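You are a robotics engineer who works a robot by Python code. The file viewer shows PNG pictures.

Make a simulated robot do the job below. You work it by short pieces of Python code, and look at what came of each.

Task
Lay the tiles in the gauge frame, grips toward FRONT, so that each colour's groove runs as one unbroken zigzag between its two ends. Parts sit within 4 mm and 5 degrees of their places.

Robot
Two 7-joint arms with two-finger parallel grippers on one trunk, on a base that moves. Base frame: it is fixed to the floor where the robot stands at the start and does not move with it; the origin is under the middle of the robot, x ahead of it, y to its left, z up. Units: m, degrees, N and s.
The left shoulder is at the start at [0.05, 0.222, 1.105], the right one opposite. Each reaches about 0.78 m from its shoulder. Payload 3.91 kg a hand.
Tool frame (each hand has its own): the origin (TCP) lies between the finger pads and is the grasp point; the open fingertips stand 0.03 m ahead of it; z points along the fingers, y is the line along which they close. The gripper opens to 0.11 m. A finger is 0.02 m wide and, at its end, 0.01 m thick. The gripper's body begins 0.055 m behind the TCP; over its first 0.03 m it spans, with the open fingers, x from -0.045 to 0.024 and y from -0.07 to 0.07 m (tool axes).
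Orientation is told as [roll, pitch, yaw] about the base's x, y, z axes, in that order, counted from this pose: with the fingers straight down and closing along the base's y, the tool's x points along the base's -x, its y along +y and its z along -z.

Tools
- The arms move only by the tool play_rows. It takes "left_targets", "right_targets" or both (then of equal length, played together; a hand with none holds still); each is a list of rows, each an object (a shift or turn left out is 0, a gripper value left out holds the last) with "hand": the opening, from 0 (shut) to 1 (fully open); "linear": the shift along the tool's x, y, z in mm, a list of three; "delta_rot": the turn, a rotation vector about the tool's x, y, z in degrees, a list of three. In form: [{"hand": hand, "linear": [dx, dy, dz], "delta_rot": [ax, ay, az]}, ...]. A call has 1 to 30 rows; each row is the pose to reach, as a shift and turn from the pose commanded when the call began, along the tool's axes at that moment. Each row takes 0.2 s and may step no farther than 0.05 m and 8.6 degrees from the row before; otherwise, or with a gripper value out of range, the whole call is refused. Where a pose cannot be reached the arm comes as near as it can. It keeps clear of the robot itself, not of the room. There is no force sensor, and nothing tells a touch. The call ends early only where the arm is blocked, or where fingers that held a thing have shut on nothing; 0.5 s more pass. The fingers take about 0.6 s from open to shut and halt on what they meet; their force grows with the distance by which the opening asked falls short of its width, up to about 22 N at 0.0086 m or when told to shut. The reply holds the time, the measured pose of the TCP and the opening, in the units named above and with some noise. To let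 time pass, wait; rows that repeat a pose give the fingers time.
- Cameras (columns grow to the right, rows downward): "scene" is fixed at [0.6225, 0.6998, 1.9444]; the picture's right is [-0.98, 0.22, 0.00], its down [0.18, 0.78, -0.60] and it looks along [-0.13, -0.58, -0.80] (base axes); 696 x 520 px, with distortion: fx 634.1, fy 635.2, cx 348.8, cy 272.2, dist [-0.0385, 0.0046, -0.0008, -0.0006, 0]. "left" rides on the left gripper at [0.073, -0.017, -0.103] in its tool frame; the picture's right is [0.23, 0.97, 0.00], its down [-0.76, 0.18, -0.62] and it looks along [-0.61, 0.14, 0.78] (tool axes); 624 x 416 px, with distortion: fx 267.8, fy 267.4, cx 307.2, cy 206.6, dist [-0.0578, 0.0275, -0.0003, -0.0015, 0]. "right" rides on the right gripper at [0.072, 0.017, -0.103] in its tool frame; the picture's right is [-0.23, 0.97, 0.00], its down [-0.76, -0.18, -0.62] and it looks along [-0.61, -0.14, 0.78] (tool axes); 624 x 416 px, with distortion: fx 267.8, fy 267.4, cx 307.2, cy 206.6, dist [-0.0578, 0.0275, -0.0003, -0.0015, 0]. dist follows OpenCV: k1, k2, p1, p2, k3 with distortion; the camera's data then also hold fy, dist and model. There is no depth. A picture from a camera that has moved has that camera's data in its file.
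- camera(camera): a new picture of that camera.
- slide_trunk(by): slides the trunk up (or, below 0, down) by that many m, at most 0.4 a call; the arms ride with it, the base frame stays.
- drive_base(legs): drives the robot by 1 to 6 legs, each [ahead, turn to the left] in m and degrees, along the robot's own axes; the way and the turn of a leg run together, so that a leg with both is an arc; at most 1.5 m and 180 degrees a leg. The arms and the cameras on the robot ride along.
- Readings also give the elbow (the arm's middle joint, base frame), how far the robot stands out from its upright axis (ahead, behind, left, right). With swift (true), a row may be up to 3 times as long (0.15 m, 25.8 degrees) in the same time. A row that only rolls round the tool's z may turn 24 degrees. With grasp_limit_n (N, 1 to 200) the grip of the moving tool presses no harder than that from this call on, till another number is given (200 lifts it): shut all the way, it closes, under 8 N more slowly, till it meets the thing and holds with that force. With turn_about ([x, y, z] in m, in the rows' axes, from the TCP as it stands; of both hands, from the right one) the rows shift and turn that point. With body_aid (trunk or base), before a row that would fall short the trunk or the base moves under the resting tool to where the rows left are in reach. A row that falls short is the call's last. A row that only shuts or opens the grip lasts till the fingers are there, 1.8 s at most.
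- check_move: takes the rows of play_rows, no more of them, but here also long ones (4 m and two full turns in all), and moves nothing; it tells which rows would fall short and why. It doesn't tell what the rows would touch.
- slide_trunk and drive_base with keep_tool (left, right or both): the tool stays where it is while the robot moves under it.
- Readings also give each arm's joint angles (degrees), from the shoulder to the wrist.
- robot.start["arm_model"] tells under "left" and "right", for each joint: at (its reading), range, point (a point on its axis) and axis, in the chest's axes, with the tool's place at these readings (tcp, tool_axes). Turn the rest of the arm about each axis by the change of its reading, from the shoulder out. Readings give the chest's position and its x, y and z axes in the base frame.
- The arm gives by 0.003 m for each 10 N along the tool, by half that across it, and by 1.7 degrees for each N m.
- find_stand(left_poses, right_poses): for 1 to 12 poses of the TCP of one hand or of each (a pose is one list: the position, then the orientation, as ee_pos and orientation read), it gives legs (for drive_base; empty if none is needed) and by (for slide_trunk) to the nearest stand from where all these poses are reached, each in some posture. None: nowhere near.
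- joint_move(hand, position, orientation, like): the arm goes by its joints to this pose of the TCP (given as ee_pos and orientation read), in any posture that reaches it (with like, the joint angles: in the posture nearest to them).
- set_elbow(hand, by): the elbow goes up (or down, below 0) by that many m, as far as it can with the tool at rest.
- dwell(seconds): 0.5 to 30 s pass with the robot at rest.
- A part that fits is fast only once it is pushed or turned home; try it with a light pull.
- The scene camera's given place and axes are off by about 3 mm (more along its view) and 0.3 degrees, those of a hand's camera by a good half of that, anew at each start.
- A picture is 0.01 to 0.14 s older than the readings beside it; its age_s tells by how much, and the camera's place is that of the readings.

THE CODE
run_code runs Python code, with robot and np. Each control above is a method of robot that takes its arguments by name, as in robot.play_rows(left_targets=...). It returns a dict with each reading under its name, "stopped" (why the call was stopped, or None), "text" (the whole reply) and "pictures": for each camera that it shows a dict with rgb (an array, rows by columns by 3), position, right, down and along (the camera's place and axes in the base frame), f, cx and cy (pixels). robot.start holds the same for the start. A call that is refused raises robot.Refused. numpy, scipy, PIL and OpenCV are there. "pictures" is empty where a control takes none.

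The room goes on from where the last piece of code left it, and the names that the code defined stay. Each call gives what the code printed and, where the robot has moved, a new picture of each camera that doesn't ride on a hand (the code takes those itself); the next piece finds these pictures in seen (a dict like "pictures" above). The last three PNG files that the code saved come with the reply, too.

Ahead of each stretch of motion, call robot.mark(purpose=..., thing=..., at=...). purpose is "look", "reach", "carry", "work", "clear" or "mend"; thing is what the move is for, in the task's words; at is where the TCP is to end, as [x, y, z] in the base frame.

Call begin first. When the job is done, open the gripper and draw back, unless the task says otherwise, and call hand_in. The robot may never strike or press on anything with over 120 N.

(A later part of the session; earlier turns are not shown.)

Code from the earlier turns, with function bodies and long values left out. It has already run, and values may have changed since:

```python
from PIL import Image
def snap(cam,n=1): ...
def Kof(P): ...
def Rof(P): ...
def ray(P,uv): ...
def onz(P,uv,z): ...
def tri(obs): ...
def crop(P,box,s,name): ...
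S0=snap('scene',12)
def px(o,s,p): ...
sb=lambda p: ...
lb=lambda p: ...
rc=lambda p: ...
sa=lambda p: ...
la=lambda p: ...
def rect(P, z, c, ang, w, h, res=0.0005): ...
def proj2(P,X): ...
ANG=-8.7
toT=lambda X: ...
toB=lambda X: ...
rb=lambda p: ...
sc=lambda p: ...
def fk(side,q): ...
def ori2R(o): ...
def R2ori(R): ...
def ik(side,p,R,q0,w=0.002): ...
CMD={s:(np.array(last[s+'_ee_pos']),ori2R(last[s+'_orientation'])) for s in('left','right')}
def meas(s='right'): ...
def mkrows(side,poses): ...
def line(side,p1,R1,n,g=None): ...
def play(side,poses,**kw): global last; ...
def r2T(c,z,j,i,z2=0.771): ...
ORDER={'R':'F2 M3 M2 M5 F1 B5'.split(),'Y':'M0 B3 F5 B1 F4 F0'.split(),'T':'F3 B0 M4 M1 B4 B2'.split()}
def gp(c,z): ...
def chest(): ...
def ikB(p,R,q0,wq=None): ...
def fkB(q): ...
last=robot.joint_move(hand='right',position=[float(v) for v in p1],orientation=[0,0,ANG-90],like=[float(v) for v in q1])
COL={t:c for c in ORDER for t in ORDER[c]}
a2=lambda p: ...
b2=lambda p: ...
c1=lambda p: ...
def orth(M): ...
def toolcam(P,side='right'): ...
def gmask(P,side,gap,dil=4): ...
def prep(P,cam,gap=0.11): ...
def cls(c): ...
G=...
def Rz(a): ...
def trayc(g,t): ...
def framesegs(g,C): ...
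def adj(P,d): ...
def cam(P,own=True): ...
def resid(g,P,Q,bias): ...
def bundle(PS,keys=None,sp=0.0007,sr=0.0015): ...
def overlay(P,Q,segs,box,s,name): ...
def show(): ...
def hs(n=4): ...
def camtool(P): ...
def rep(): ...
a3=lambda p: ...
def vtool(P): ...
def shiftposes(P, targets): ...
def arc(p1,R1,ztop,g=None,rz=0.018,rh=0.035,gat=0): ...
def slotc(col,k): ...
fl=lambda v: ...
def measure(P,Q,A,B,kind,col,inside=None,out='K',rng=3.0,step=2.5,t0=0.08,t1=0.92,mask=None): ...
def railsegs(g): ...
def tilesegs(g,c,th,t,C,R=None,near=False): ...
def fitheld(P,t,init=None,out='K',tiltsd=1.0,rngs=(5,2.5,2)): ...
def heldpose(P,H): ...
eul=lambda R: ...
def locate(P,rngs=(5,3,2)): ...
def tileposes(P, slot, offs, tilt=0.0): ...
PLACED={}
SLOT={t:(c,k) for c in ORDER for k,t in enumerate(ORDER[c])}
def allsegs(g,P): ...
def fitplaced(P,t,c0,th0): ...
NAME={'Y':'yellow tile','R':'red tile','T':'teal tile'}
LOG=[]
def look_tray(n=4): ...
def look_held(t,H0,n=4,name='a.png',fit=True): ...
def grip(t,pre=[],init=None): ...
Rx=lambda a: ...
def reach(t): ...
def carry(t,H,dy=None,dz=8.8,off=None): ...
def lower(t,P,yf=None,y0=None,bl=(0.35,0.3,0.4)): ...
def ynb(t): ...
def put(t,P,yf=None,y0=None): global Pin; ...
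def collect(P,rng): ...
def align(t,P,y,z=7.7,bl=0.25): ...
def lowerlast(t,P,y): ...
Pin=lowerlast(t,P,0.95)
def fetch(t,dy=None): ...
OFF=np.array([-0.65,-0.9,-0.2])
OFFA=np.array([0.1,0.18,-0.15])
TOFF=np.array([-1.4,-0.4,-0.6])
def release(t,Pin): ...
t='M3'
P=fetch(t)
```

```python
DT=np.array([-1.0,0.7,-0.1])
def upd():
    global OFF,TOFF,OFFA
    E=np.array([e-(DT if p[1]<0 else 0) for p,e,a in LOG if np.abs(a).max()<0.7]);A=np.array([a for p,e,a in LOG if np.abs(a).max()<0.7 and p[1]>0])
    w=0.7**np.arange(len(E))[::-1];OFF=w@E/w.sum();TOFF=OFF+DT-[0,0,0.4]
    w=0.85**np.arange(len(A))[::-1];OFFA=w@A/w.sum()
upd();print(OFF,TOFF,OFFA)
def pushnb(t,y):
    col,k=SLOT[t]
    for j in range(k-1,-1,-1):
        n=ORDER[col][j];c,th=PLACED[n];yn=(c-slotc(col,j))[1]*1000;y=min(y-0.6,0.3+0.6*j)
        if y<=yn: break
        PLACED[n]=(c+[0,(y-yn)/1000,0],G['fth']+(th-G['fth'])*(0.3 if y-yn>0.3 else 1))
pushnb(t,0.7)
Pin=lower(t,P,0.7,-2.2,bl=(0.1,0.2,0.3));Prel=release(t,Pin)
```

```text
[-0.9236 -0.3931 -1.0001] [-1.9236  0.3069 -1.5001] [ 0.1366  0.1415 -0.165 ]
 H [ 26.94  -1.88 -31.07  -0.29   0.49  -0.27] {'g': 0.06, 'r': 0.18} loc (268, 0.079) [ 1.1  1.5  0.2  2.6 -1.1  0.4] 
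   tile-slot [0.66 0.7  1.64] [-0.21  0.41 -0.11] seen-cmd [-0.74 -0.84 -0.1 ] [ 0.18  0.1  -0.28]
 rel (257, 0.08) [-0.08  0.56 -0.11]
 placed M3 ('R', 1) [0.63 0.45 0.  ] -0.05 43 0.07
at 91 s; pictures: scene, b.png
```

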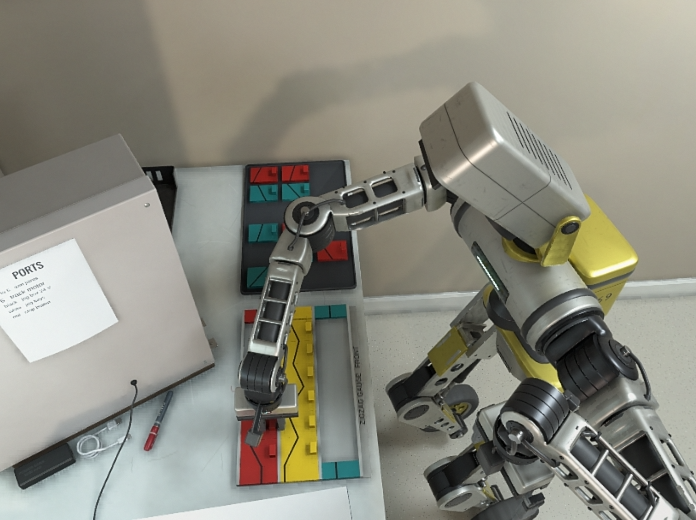

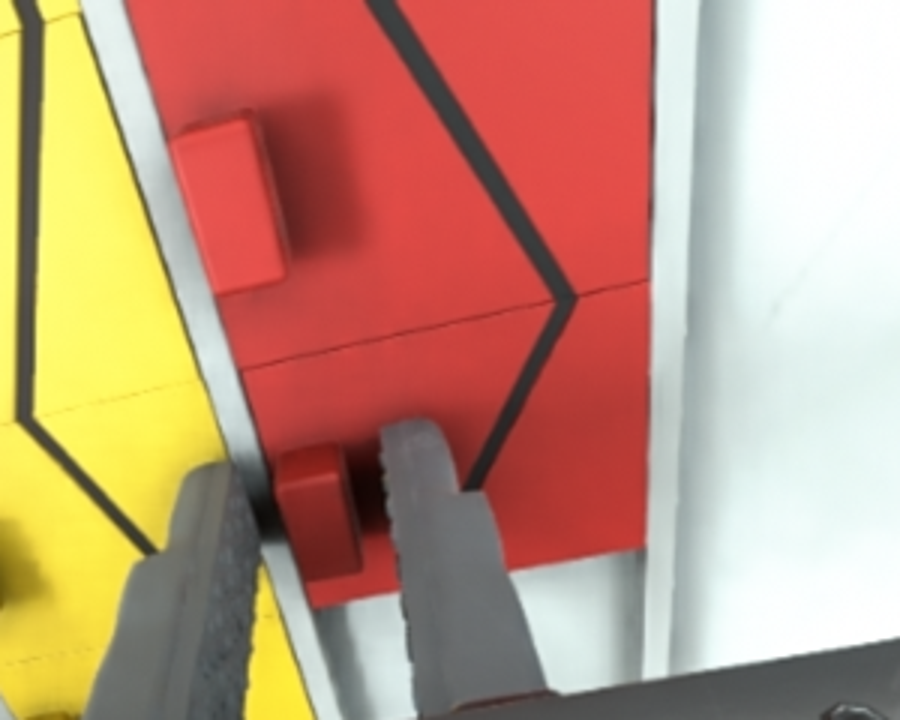

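```python
def fetch(t,dy=None):
    upd();P=reach(t);assert abs(P['e'][0])<2.6 and abs(P['e'][1])<3 and -2.2<P['e'][2]<3.5,'off grasp'
    H=grip(t,init=P['H0']);upd();return carry(t,H,dy=ynb(t)-1.6 if dy is None else dy,dz=9.3)
t='M2';P=fetch(t)
```

```text
t 94.4 meas [ 0.5359 -0.228   0.8048] [0.1, 0.1, -98.9] cmd [ 0.5366 -0.2291  0.8048] [  0.     0.   -98.92] gap 0.0259 q [80.9, 99.1, -104.3, 111.7, -97.6, 67.7, -59.1] elb [ 0.298 -0.345  1.106] chest [0.147, 0.1227, 1.1054]
 loc (501, 0.085) [ 0.3 -0.3  0.3 -0.4  0.  -0.6] seen [ 0.5355 -0.2282  0.8039] seen-cmd [-1.11  0.92 -0.87] [ 0.22 -0.07 -0.1 ]
 off grasp [0.75 0.75 0.36]
 gripped M2 0.011 [ 26.92  -1.17 -33.15  -0.25   0.38   0.14] {'g': 40, 'b': 40, 'f': 9, 'ls': 38, 'r': 17} 0.08
t 98.4 meas [0.6222 0.215  0.8155] [0.1, 0.1, -98.9] cmd [0.6207 0.2158 0.816 ] [  0.14  -0.14 -98.74] gap 0.011 q [82.5, 19.9, -99.3, 78.3, -94.7, 76.9, -13.5] elb [ 0.535 -0.054  1.074] chest [0.148, 0.1222, 1.1115]
 H [ 26.96  -1.29 -33.32  -0.26   0.27   0.11] {'g': 0.14, 'r': 0.17} loc (298, 0.097) [ 1.3  0.9  0.3  4.  -0.8  1.5] 
   tile-slot [ 0.45 -1.59  9.49] [ 0.08  0.09 -0.15] seen-cmd [-0.34 -0.77 -0.47] [ 0.48 -0.05 -0.3 ]
at 98 s; pictures: scene, c.png, a.png
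```

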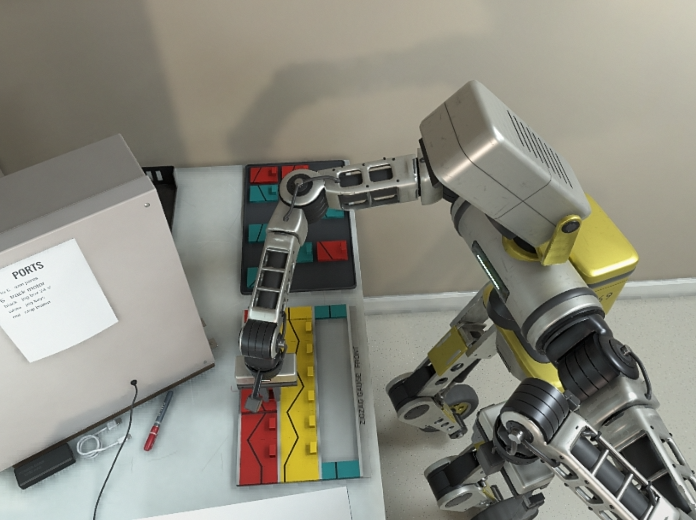

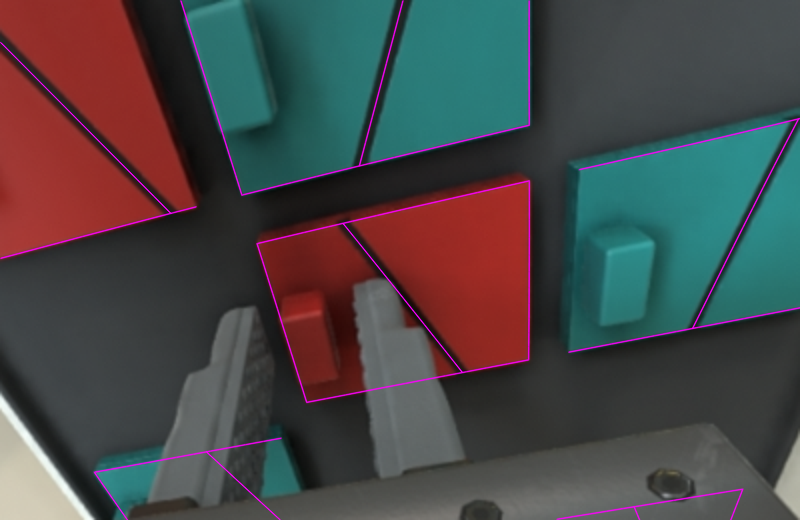

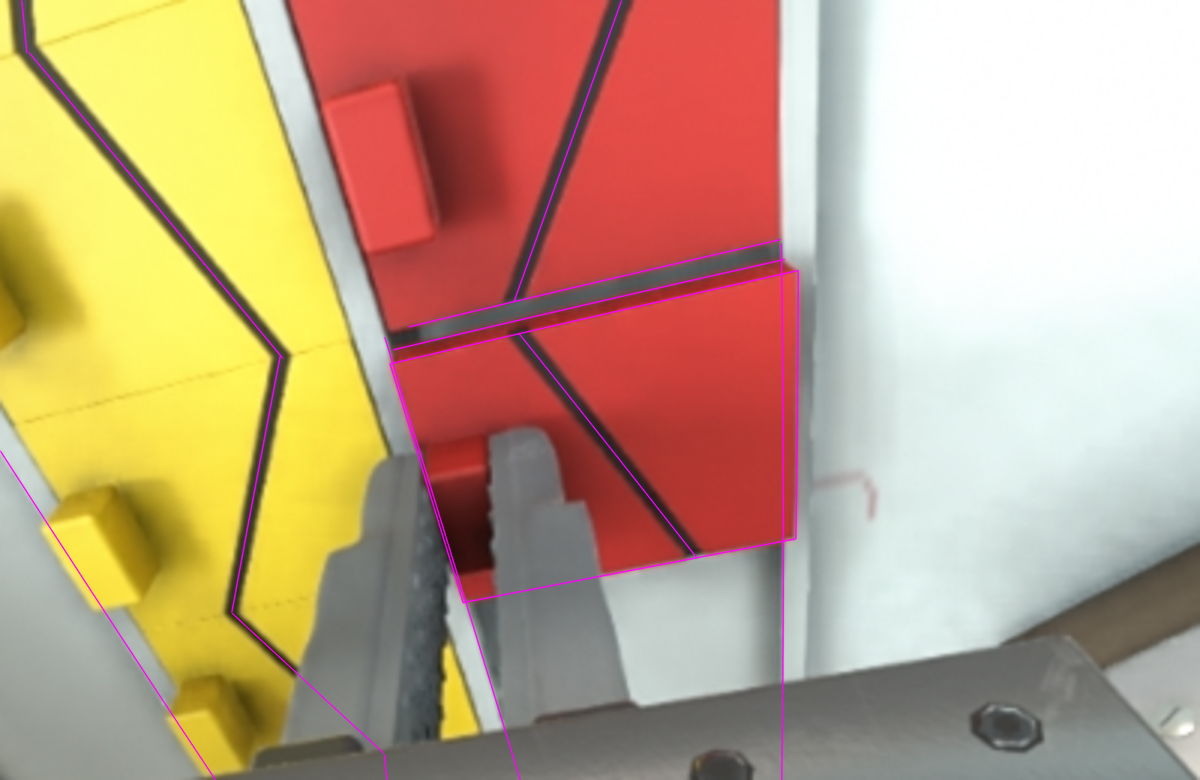

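```python
Prel=put(t,P,yf=ynb(t)+0.5)
t='M5';P=fetch(t)
```

```text
H [ 26.96  -1.29 -33.32  -0.26   0.27   0.11] {'g': 0.1, 'r': 0.12} loc (254, 0.088) [ 1.4  0.  -0.5  0.3 -1.   1.5] 
   tile-slot [-0.05  0.66  1.14] [ 0.    0.09 -0.14] seen-cmd [-0.47 -0.88  0.17] [ 0.4  -0.05 -0.38]
 rel (243, 0.06) [-0.74  0.19 -0.21]
 placed M2 ('R', 2) [-0.08 -0.11  0.  ] -0.1 35 0.05
t 104.4 meas [ 0.5366 -0.4249  0.8061] [-0.1, -7.6, -99.1] cmd [ 0.536  -0.4247  0.8056] [  0.    -8.   -98.92] gap 0.0259 q [87.5, 103.5, -110.8, 81.7, -94.2, 66.8, -92.3] elb [ 0.277 -0.35   1.106] chest [0.1462, 0.1229, 1.1109]
 loc (421, 0.112) [ 0.6 -1.3 -0.7 -2.2 -0.  -0.1] seen [ 0.5349 -0.4233  0.8061] seen-cmd [-1.08  1.37  0.48] [ 0.2   0.22 -0.22]
 off grasp [0.45 1.24 1.39]
 gripped M5 0.011 [ 26.89  -0.03 -34.99   7.94  -0.02   0.11] {'g': 40, 'b': 40, 'f': 3, 'ls': 39, 'r': 18} 0.08
t 109.1 meas [0.6205 0.1643 0.8174] [0.3, -8.1, -98.7] cmd [0.6204 0.1646 0.8168] [  0.1   -8.17 -98.68] gap 0.011 q [83.3, 24.6, -100.1, 83.4, -96.8, 84.4, -13.1] elb [ 0.535 -0.074  1.073] chest [0.1481, 0.1226, 1.1085]
 H [ 26.99  -0.19 -35.29   7.82   0.02  -0.13] {'g': 0.11, 'r': 0.2} loc (280, 0.089) [ 0.3  1.6  1.2  3.1 -3.3  4.5] 
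   tile-slot [-1.29 -2.81  9.25] [-0.07 -0.37 -0.25] seen-cmd [-2.   -1.12 -0.06] [ 0.27 -0.27 -0.24]
at 109 s; pictures: scene, b.png, c.png, a.png
```

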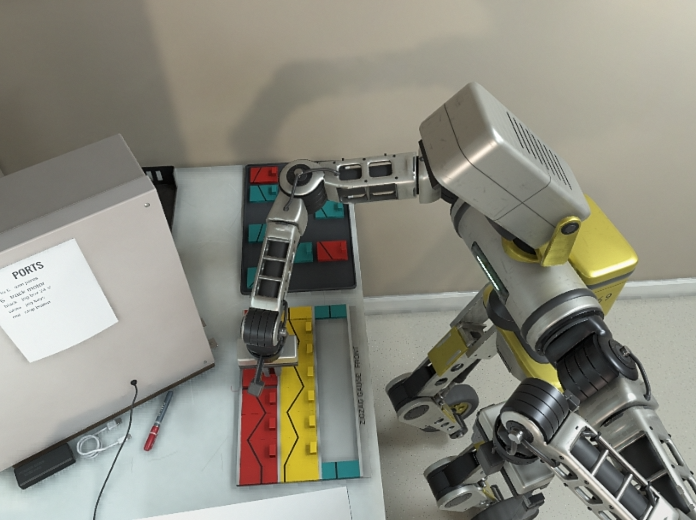

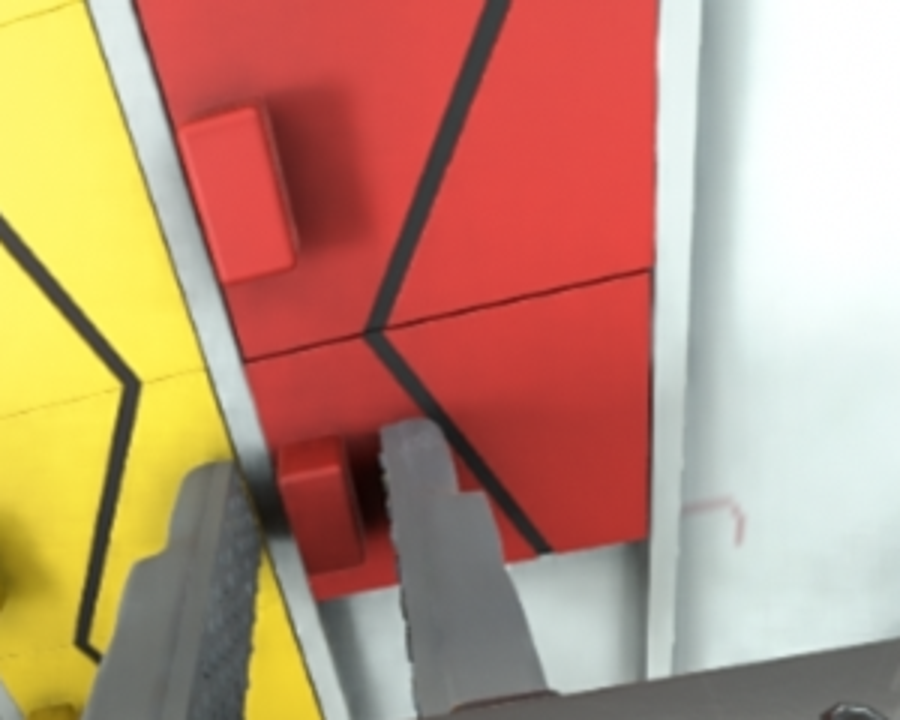

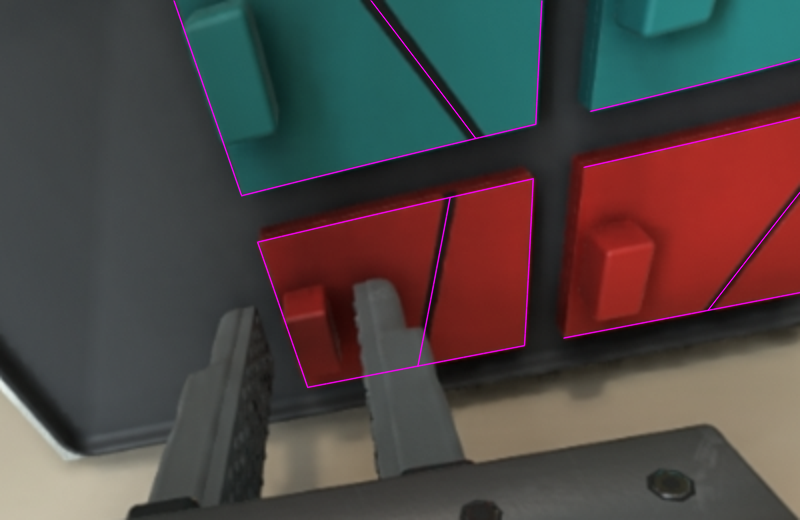

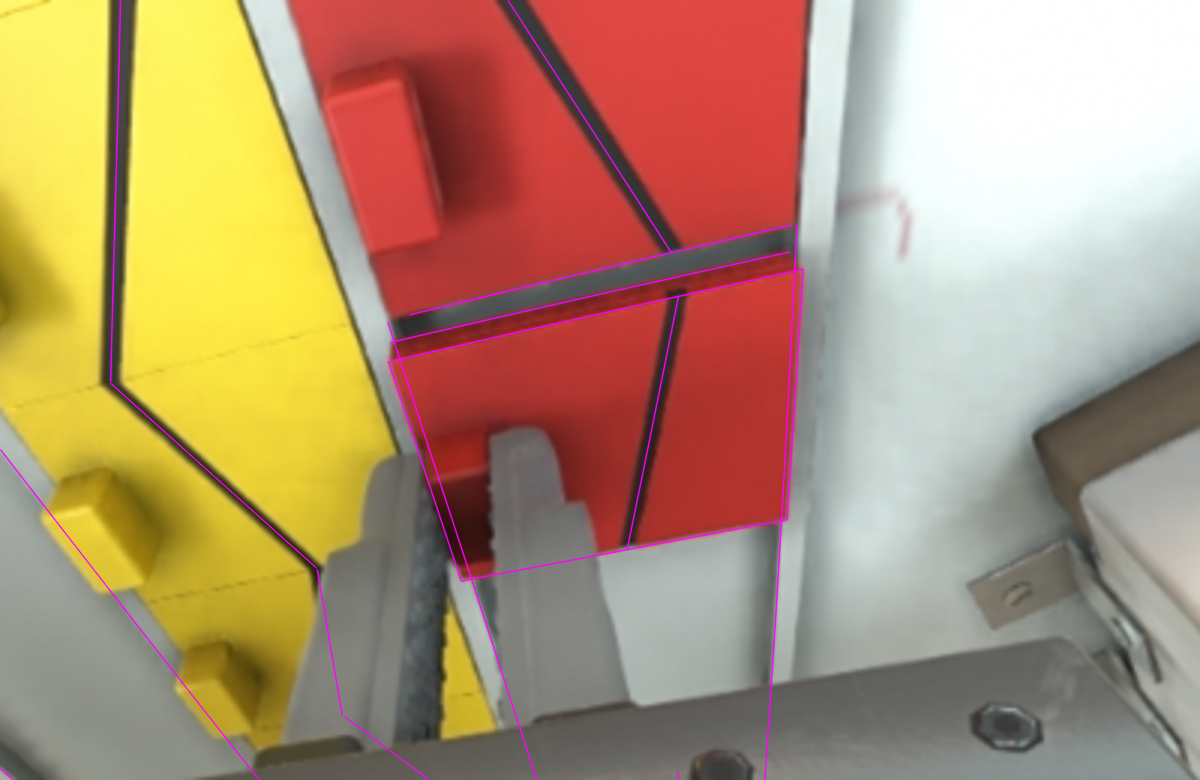

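```python
def put(t,P,yf=None,y0=None):
    k=SLOT[t][1];y0=ynb(t)-1.2 if y0 is None else y0
    yf=max(ynb(t)+0.4,0.25+0.42*k) if yf is None else yf
    for i in range(3):
        assert P['st'][0]>90 and P['st'][1]<0.3 and P['chk']['g']<0.3 and P['e'][2]>6.3 and abs(P['e'][0])<3,'bad fit'
        if abs(P['e'][0])<0.65 and abs(P['ea'][2])<0.5 and abs(P['e'][1]-y0)<2.2: break
        P['ea'][2]*=0.7;b=(P['sc']-OFF)*0.25*(i==0)
        play('right',tileposes(P,SLOT[t],[np.array([0,y0,8.0])+b*[1,1,0]]));P=look_held(t,P['H'])
    else: raise RuntimeError('not aligned')
    global Pin
    pushnb(t,yf)
    Pin=lower(t,P,yf,y0,bl=(0.35,0.2,0.35) if i==0 else (0.1,0,0.3));return release(t,Pin)
Prel=put(t,P)
t='F1';P=fetch(t)
```

```text
H [ 26.95  -0.15 -35.11   7.89   0.08  -0.14] {'g': 0.11, 'r': 0.18} loc (291, 0.102) [ 0.8  1.   0.3  2.8 -1.7  1.8] 
   tile-slot [ 0.42 -2.25  6.35] [-0.13 -0.13 -0.12] seen-cmd [-1.03 -1.81 -1.79] [ 0.15 -0.09 -0.26]
 H [ 26.95  -0.15 -35.11   7.89   0.08  -0.14] {'g': 0.12, 'r': 0.11} loc (253, 0.081) [-0.1  1.3 -0.4  4.9 -4.   0.4] 
   tile-slot [0.39 2.16 2.36] [-0.1  -0.25 -0.26] seen-cmd [-0.63 -1.08  0.62] [ 0.17 -0.21 -0.47]
Traceback (most recent call last):
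  File "code45", line 14, in <module>
    Prel=put(t,P)
  File "code45", line 13, in put
    Pin=lower(t,P,yf,y0,bl=(0.35,0.2,0.35) if i==0 else (0.1,0,0.3));return release(t,Pin)
                                                                            ~~~~~~~^^^^^^^
  File "code41", line 4, in release
    assert Pin['e'][2]<2.2 and Pin['chk']['g']<0.8,'not seated'
           ^^^^^^^^^^^^^^^^^^^^^^^^^^^^^^^^^^^^^^^
AssertionError: not seated
at 111 s; pictures: scene, a.png, b.png
```

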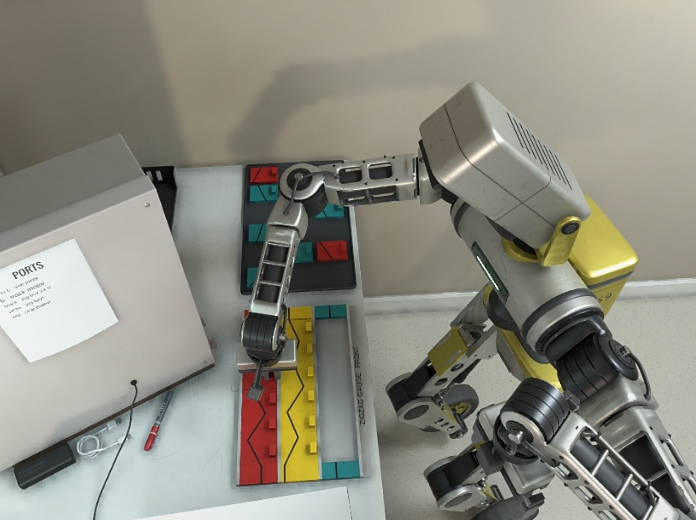

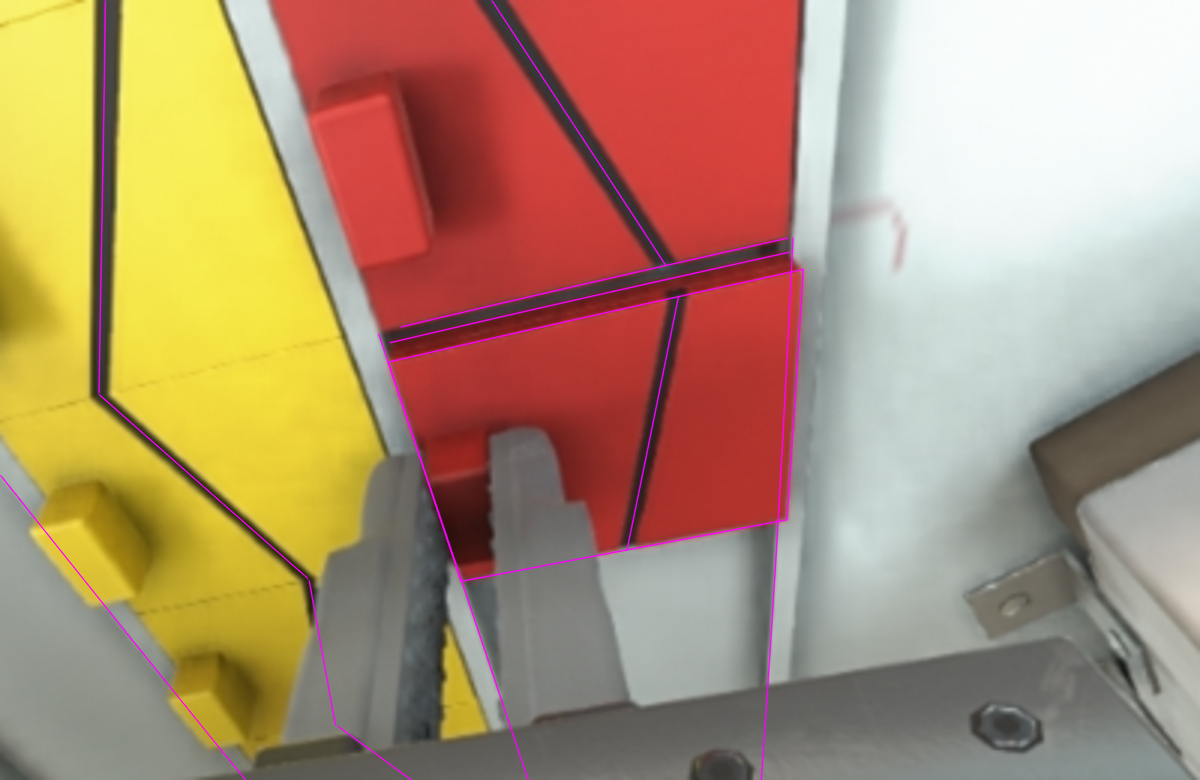

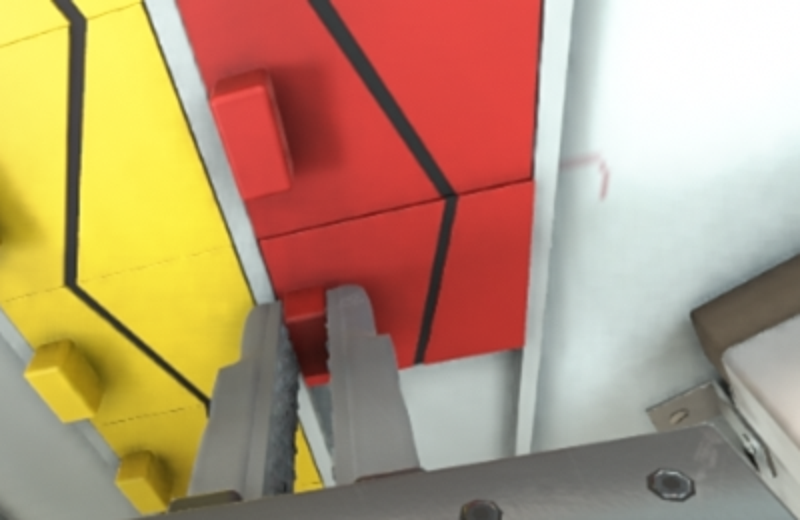

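```python
def finish(t,Pin):
    p,R=CMD['right'];play('right',[(p+[0,0,-(Pin['e'][2]-0.6)/1000],R,None)])
    return look_held(t,Pin['H'],name='b.png',fit=False)
def put(t,P,yf=None,y0=None):
    k=SLOT[t][1];y0=ynb(t)-1.2 if y0 is None else y0
    yf=max(ynb(t)+0.35,0.25+0.42*k) if yf is None else yf
    for i in range(3):
        assert P['st'][0]>90 and P['st'][1]<0.3 and P['chk']['g']<0.3 and P['e'][2]>6.0 and abs(P['e'][0])<3,'bad fit'
        if abs(P['e'][0])<0.65 and abs(P['ea'][2])<0.5 and abs(P['e'][1]-y0)<2.2: break
        P['ea'][2]*=0.7;b=(P['sc']-OFF)*[0.3*(i==0),0.2,0.6]
        play('right',tileposes(P,SLOT[t],[np.array([0,y0,8.3])+b]));P=look_held(t,P['H'])
    else: raise RuntimeError('not aligned')
    global Pin
    pushnb(t,yf)
    Pin=lower(t,P,yf,y0,bl=(0.35,0.3,0.8) if i==0 else (0.1,0.2,0.8))
    if 1.8<Pin['e'][2]<3.2 and Pin['chk']['g']<0.4: Pin=finish(t,Pin)
    return release(t,Pin)
def lower(t,P,yf,y0,bl):
    P['ea'][2]*=0.6;H=P['H'];b=(P['sc']-OFF)*bl
    offs=[(0,y0,7.3),(0,y0,5.0),(0,(y0+yf)/2,2.3),(0,yf,-0.1)]
    if P['e'][2]<8.0 and abs(P['e'][0])<0.3 and P['e'][1]<y0+0.7: offs=[(0,y0,5.8),(0,(2*y0+yf)/3,2.8),(0,yf,-0.1)]
    play('right',tileposes(P,SLOT[t],[np.array(o)+b for o in offs]))
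    return look_held(t,H,name='b.png',fit=False)
Pin=finish(t,Pin);Prel=release(t,Pin)
t='F1';P=fetch(t)
```

```text
H [ 26.95  -0.15 -35.11   7.89   0.08  -0.14] {'g': 0.13, 'r': 0.13} loc (246, 0.067) [ 0.4  1.1  0.7  3.8 -3.4  1.2] 
   tile-slot [0.57 2.2  1.12] [-0.2  -0.23 -0.3 ] seen-cmd [-0.43 -0.96  1.13] [ 0.08 -0.19 -0.52]
 rel (232, 0.071) [-0.55  0.69 -1.21]
 placed M5 ('R', 3) [0.56 1.69 0.  ] -0.16 45 0.06
t 115.1 meas [ 0.4536 -0.1613  0.8035] [0.2, -0.1, -98.9] cmd [ 0.4547 -0.1622  0.8039] [  0.     0.   -98.92] gap 0.0258 q [80.7, 104.3, -111.1, 133.9, -110.5, 67.1, -39.7] elb [ 0.267 -0.353  1.113] chest [0.1479, 0.123, 1.1095]
 loc (351, 0.089) [ 0.3 -0.   1.1  1.5  0.7  1.4] seen [ 0.4528 -0.1629  0.8024] seen-cmd [-1.95 -0.62 -1.44] [ 0.02 -0.24  0.1 ]
 off grasp [-0.24 -0.38 -1.11]
 gripped F1 0.0109 [ 26.9   -0.23 -31.5   -0.13   0.7   -0.02] {'g': 40, 'b': 40, 'f': 9, 'ls': 31, 'r': 18} 0.07
t 118.7 meas [0.6209 0.109  0.8132] [-0.1, -0.3, -98.4] cmd [0.6207 0.1083 0.8139] [ -0.05  -0.19 -98.46] gap 0.0109 q [83.4, 39.2, -100.8, 94.0, -96.3, 75.7, -17.5] elb [ 0.517 -0.153  1.077] chest [0.1479, 0.1231, 1.1088]
 H [ 26.99  -0.46 -31.86  -0.08   0.66  -0.05] {'g': 0.09, 'r': 0.1} loc (279, 0.067) [ 1.2 -0.1  1.4  2.8 -3.4 -0.1] 
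   tile-slot [-0.32 -0.08  8.33] [-0.13  0.82  0.26] seen-cmd [-1.11 -1.1  -0.81] [ 0.14  0.12 -0.02]
at 119 s; pictures: scene, b.png, c.png, a.png
```

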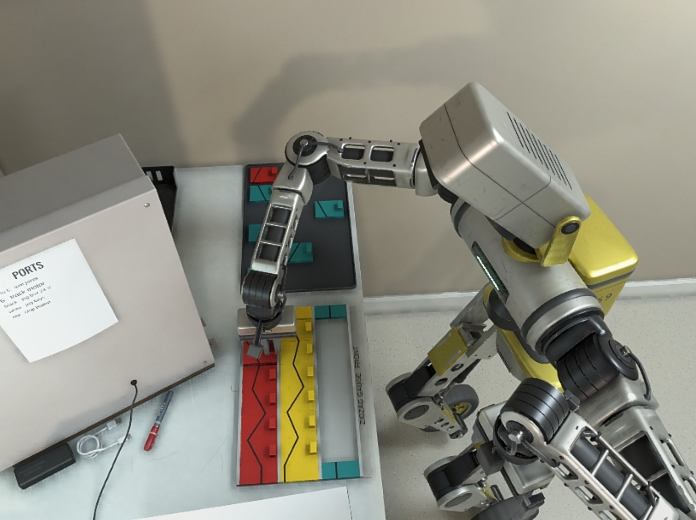

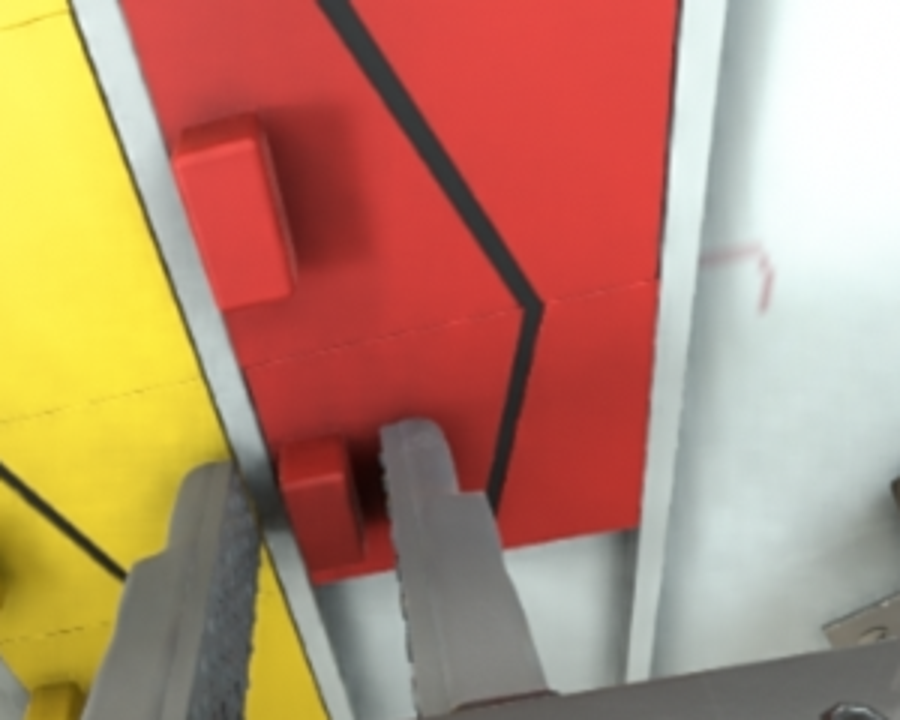

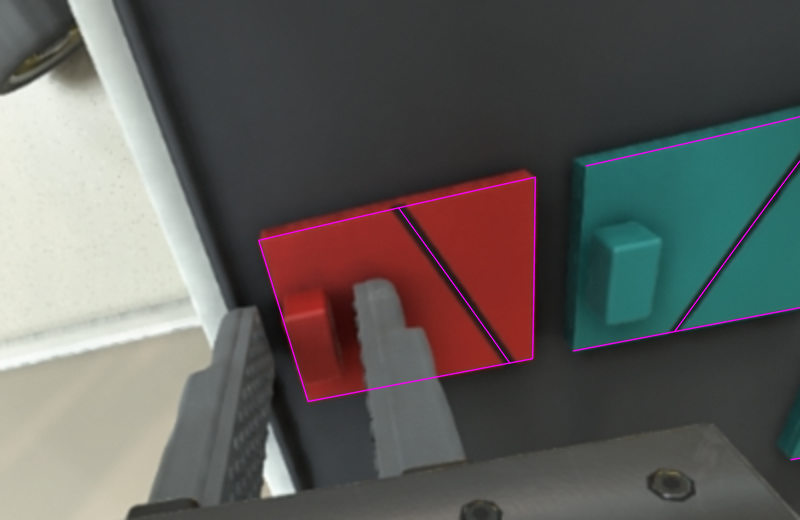

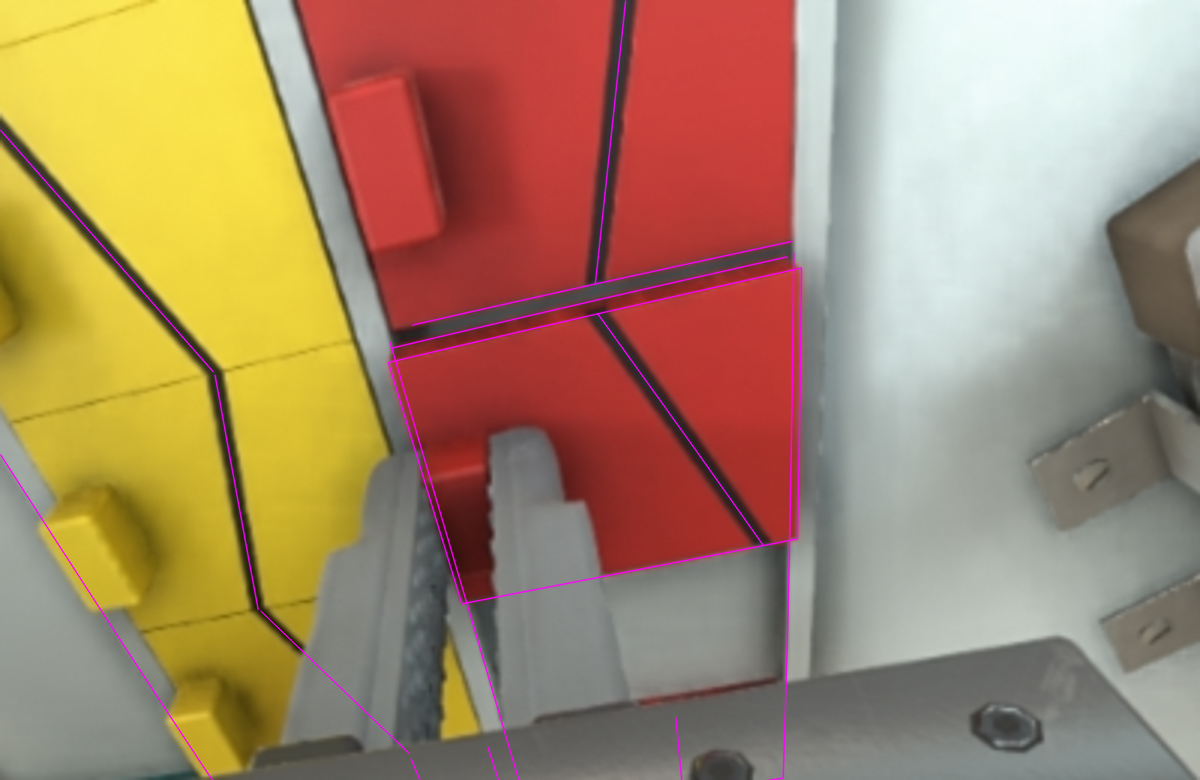

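```python
Prel=put(t,P,yf=2.3)
t='B5';P=fetch(t,dy=(ynb(t)+0.3)/2-0.1)
```

```text
H [ 26.99  -0.46 -31.86  -0.08   0.66  -0.05] {'g': 0.07, 'r': 0.09} loc (231, 0.051) [ 0.7  1.2  0.2  2.  -0.5 -0.5] 
   tile-slot [0.06 1.9  0.5 ] [-0.29  0.82  0.23] seen-cmd [-0.94 -1.46  0.21] [-0.02  0.11  0.11]
 rel (224, 0.059) [-0.04  0.02 -0.07]
 placed F1 ('R', 4) [0.12 1.73 0.  ] 0.29 63 0.03
t 124.6 meas [ 0.6173 -0.4269  0.8063] [-0.2, -7.9, -99.0] cmd [ 0.6182 -0.4242  0.8055] [  0.    -8.   -98.92] gap 0.0259 q [77.0, 86.5, -101.7, 60.6, -86.5, 67.1, -97.9] elb [ 0.357 -0.325  1.099] chest [0.1479, 0.1231, 1.1086]
 loc (310, 0.107) [  1.4  -2.6   0.3 -11.9 -16.6  -7.6] seen [ 0.6169 -0.4256  0.8054] seen-cmd [-1.26 -1.46 -0.1 ] [-0.23  1.2  -0.45]
 off grasp [ 0.64 -0.97  0.64]
 gripped B5 0.011 [ 26.86   2.08 -34.05   7.83   0.01   0.17] {'g': 40, 'b': 40, 'f': 6, 'ls': 38, 'r': 18} 0.07
t 128.9 meas [0.6208 0.0588 0.8167] [-0.2, -7.9, -98.9] cmd [0.6208 0.0575 0.8163] [  0.02  -7.98 -98.75] gap 0.011 q [84.5, 43.6, -102.0, 96.7, -98.4, 82.4, -18.2] elb [ 0.511 -0.172  1.083] chest [0.1469, 0.1226, 1.1088]
 H [ 26.97   2.02 -34.21   7.53   0.29  -0.07] {'g': 0.08, 'r': 9} loc (341, 0.101) [-0.2  0.6  0.8  1.3 -0.6 -0.5] 
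   tile-slot [-0.8   1.03  9.06] [-0.17  0.49 -0.37] seen-cmd [-1.66 -1.02 -0.22] [ 0.28  0.24 -0.3 ]
at 129 s; pictures: scene, b.png, c.png, a.png
```

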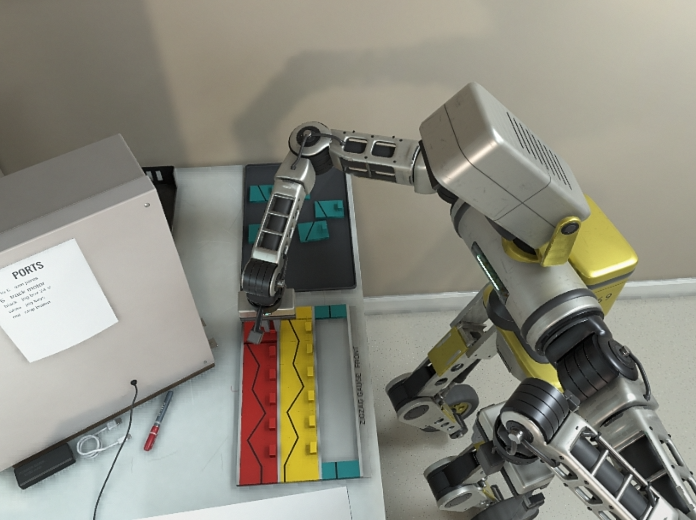

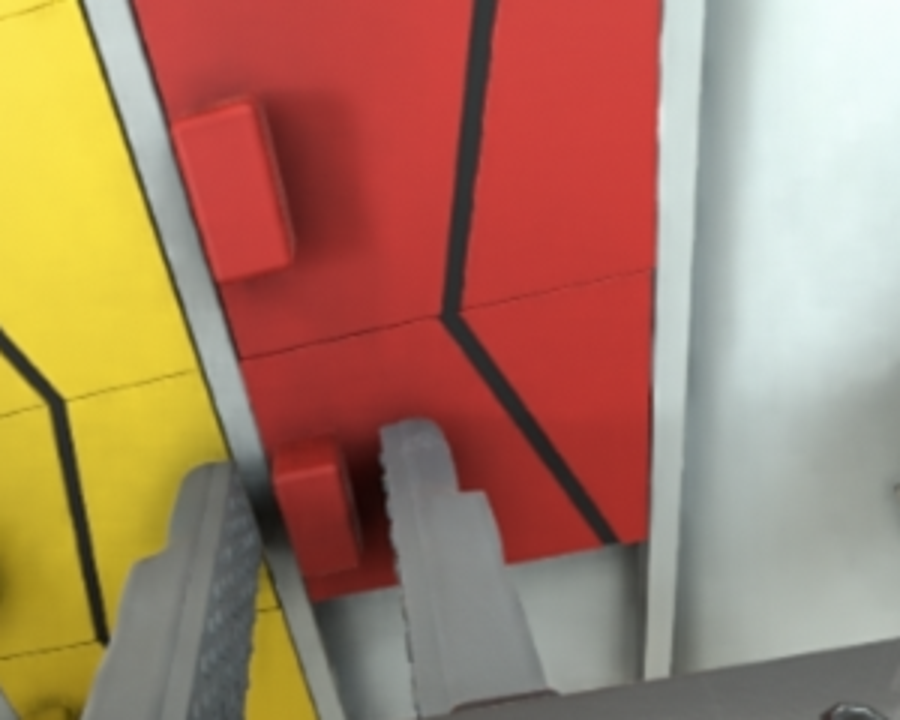

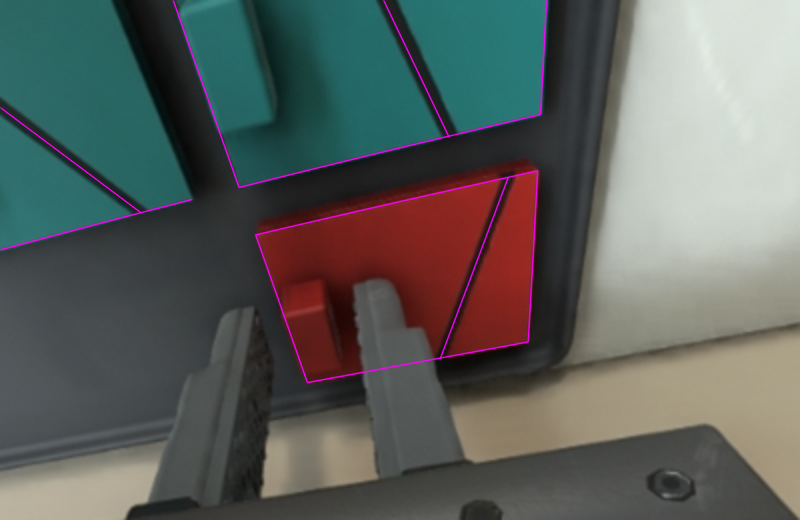

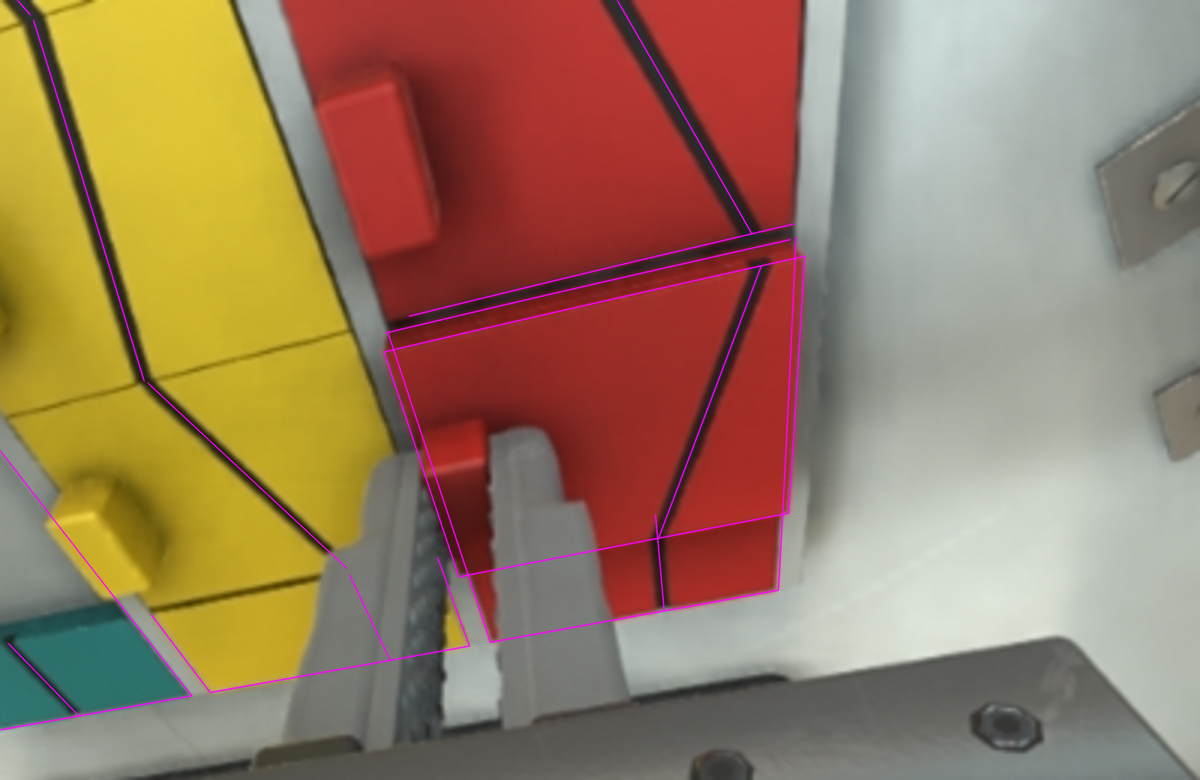

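```python
def sceneshot(n=8):
    S=prep(snap('scene',n),'scene');S['d']=S0['d'];return S
S2=sceneshot()
Image.fromarray(rect(cam(S2),G['tz'],toB([G['tx'],G['ty']-2.5*G['py'],0]),ANG+G['tth'],0.46,0.30,0.0004)).save('a.png')
crop(S2,(200,100,420,360),4,'b.png')
print(last['text'])
```

```text
clock: 128.9
left_ee_pos: [0.3459, 0.4452, 1.078]
left_orientation: [0.0, -0.1, 8.0]
left_finger_gap: 0.1099
left_joint angles: [127.3, 81.5, -87.6, 135.8, 123.7, -112.1, 61.2]
left_elbow: [0.1742, 0.6463, 1.1472]
right_ee_pos: [0.6225, -0.0358, 0.8167]
right_orientation: [-0.2, -7.9, -98.9]
right_finger_gap: 0.011
right_joint angles: [84.5, 43.6, -102.0, 96.7, -98.4, 82.4, -18.2]
right_elbow: [0.4787, -0.2476, 1.0827]
right joints allow a turn about the tool's z of: [190.0, -150.0]
trunk travel left (down, up): [-0.352, 0.131]
robot x, y, heading: [0.1504, 0.123, 8.2]
stands out: [0.513, 0.293, 0.575, 0.481]
chest position: [0.1469, 0.1226, 1.1088]
chest axes: [[0.9902, 0.1399, -0.0001], [-0.1399, 0.9902, 0.0], [0.0001, 0.0, 1.0]]
at 129 s; pictures: a.png, b.png
```

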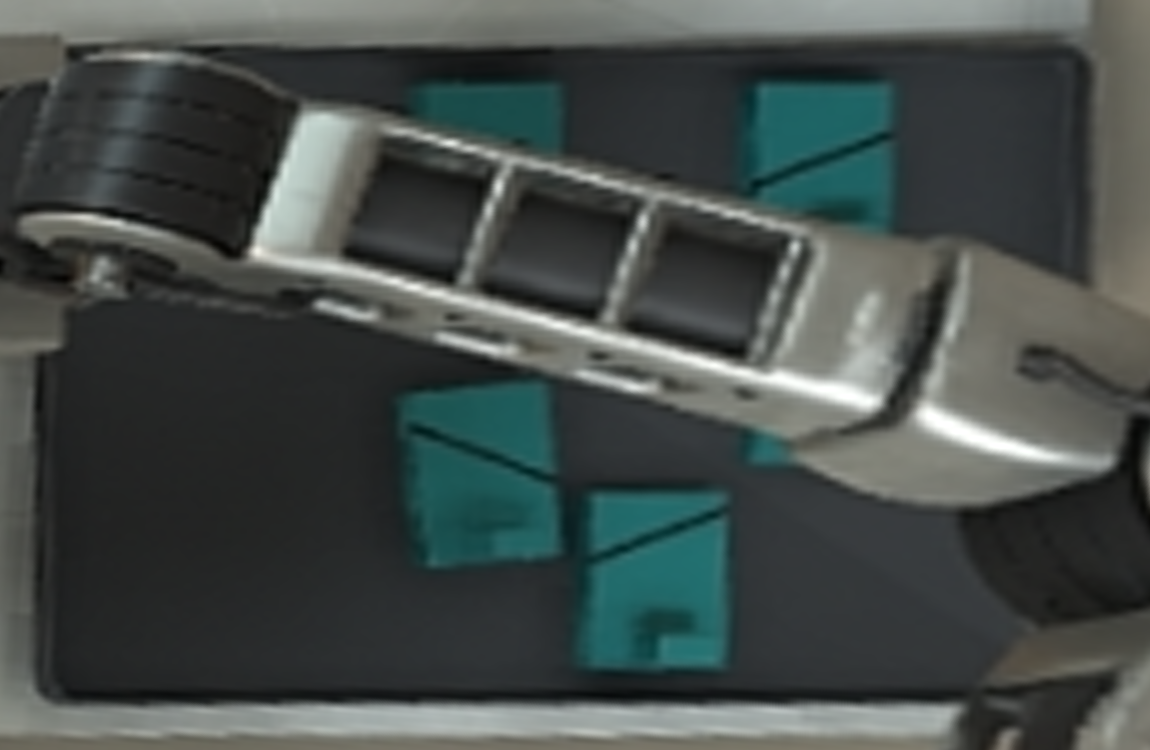

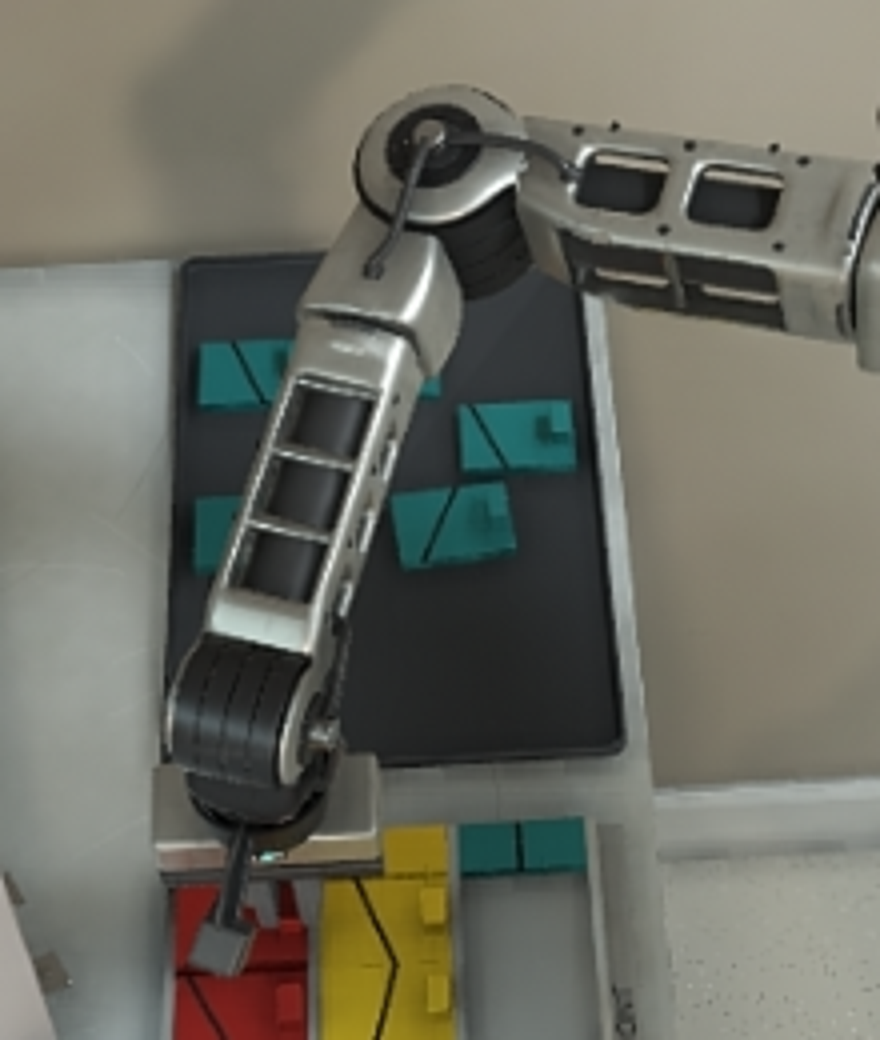

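```python
def align(t,P,y,z=8.0,bl=0.25):
    P['ea'][2]*=0.8;b=(P['sc']-OFF)*[bl,bl,0.6]
    play('right',tileposes(P,SLOT[t],[np.array([0.1,y,z])+b]));return look_held(t,P['H'])
def lowerlast(t,P,y,P0=None):
    P['ea'][2]*=0.6;b=(P['sc']-OFF)*[0,0.3,0.7]
    if P0 is not None: b[:2]+=0.3*(P['sc']-P0['sc'])[:2]
    play('right',tileposes(P,SLOT[t],[np.array(o)+b for o in[(0,y,7.3),(0,y,5.4),(0,y,2.7),(0,y,-0.1)]]))
    return look_held(t,P['H'],name='b.png',fit=False)
P0=P;P=align(t,P,1.0)
assert abs(P['e'][0])<0.6 and abs(P['e'][1]-1)<1.1
Pin=lowerlast(t,P,1.0,P0);Prel=release(t,Pin)
```

```text
H [ 27.     2.01 -34.26   7.64   0.24  -0.06] {'g': 0.08, 'r': 9} loc (320, 0.119) [-1.2  0.8  0.5  4.5 -0.6  2.1] 
   tile-slot [0.44 1.16 8.42] [-0.    0.39  0.04] seen-cmd [-1.2  -0.97  0.21] [ 0.34  0.18 -0.2 ]
 H [ 27.     2.01 -34.26   7.64   0.24  -0.06] {'g': 0.13, 'r': 9} loc (293, 0.131) [ 0.2  0.4  1.   0.5 -1.9 -1.1] 
   tile-slot [ 0.15  0.74 -0.22] [-0.22  0.49  0.21] seen-cmd [-1.13 -1.28 -0.19] [ 0.13  0.28 -0.01]
 rel (254, 0.088) [ 0.01 -0.02 -1.48]
 placed B5 ('R', 5) [-0.29  0.83  0.  ] 0.4 37 0.05
at 131 s; pictures: scene, a.png, b.png
```

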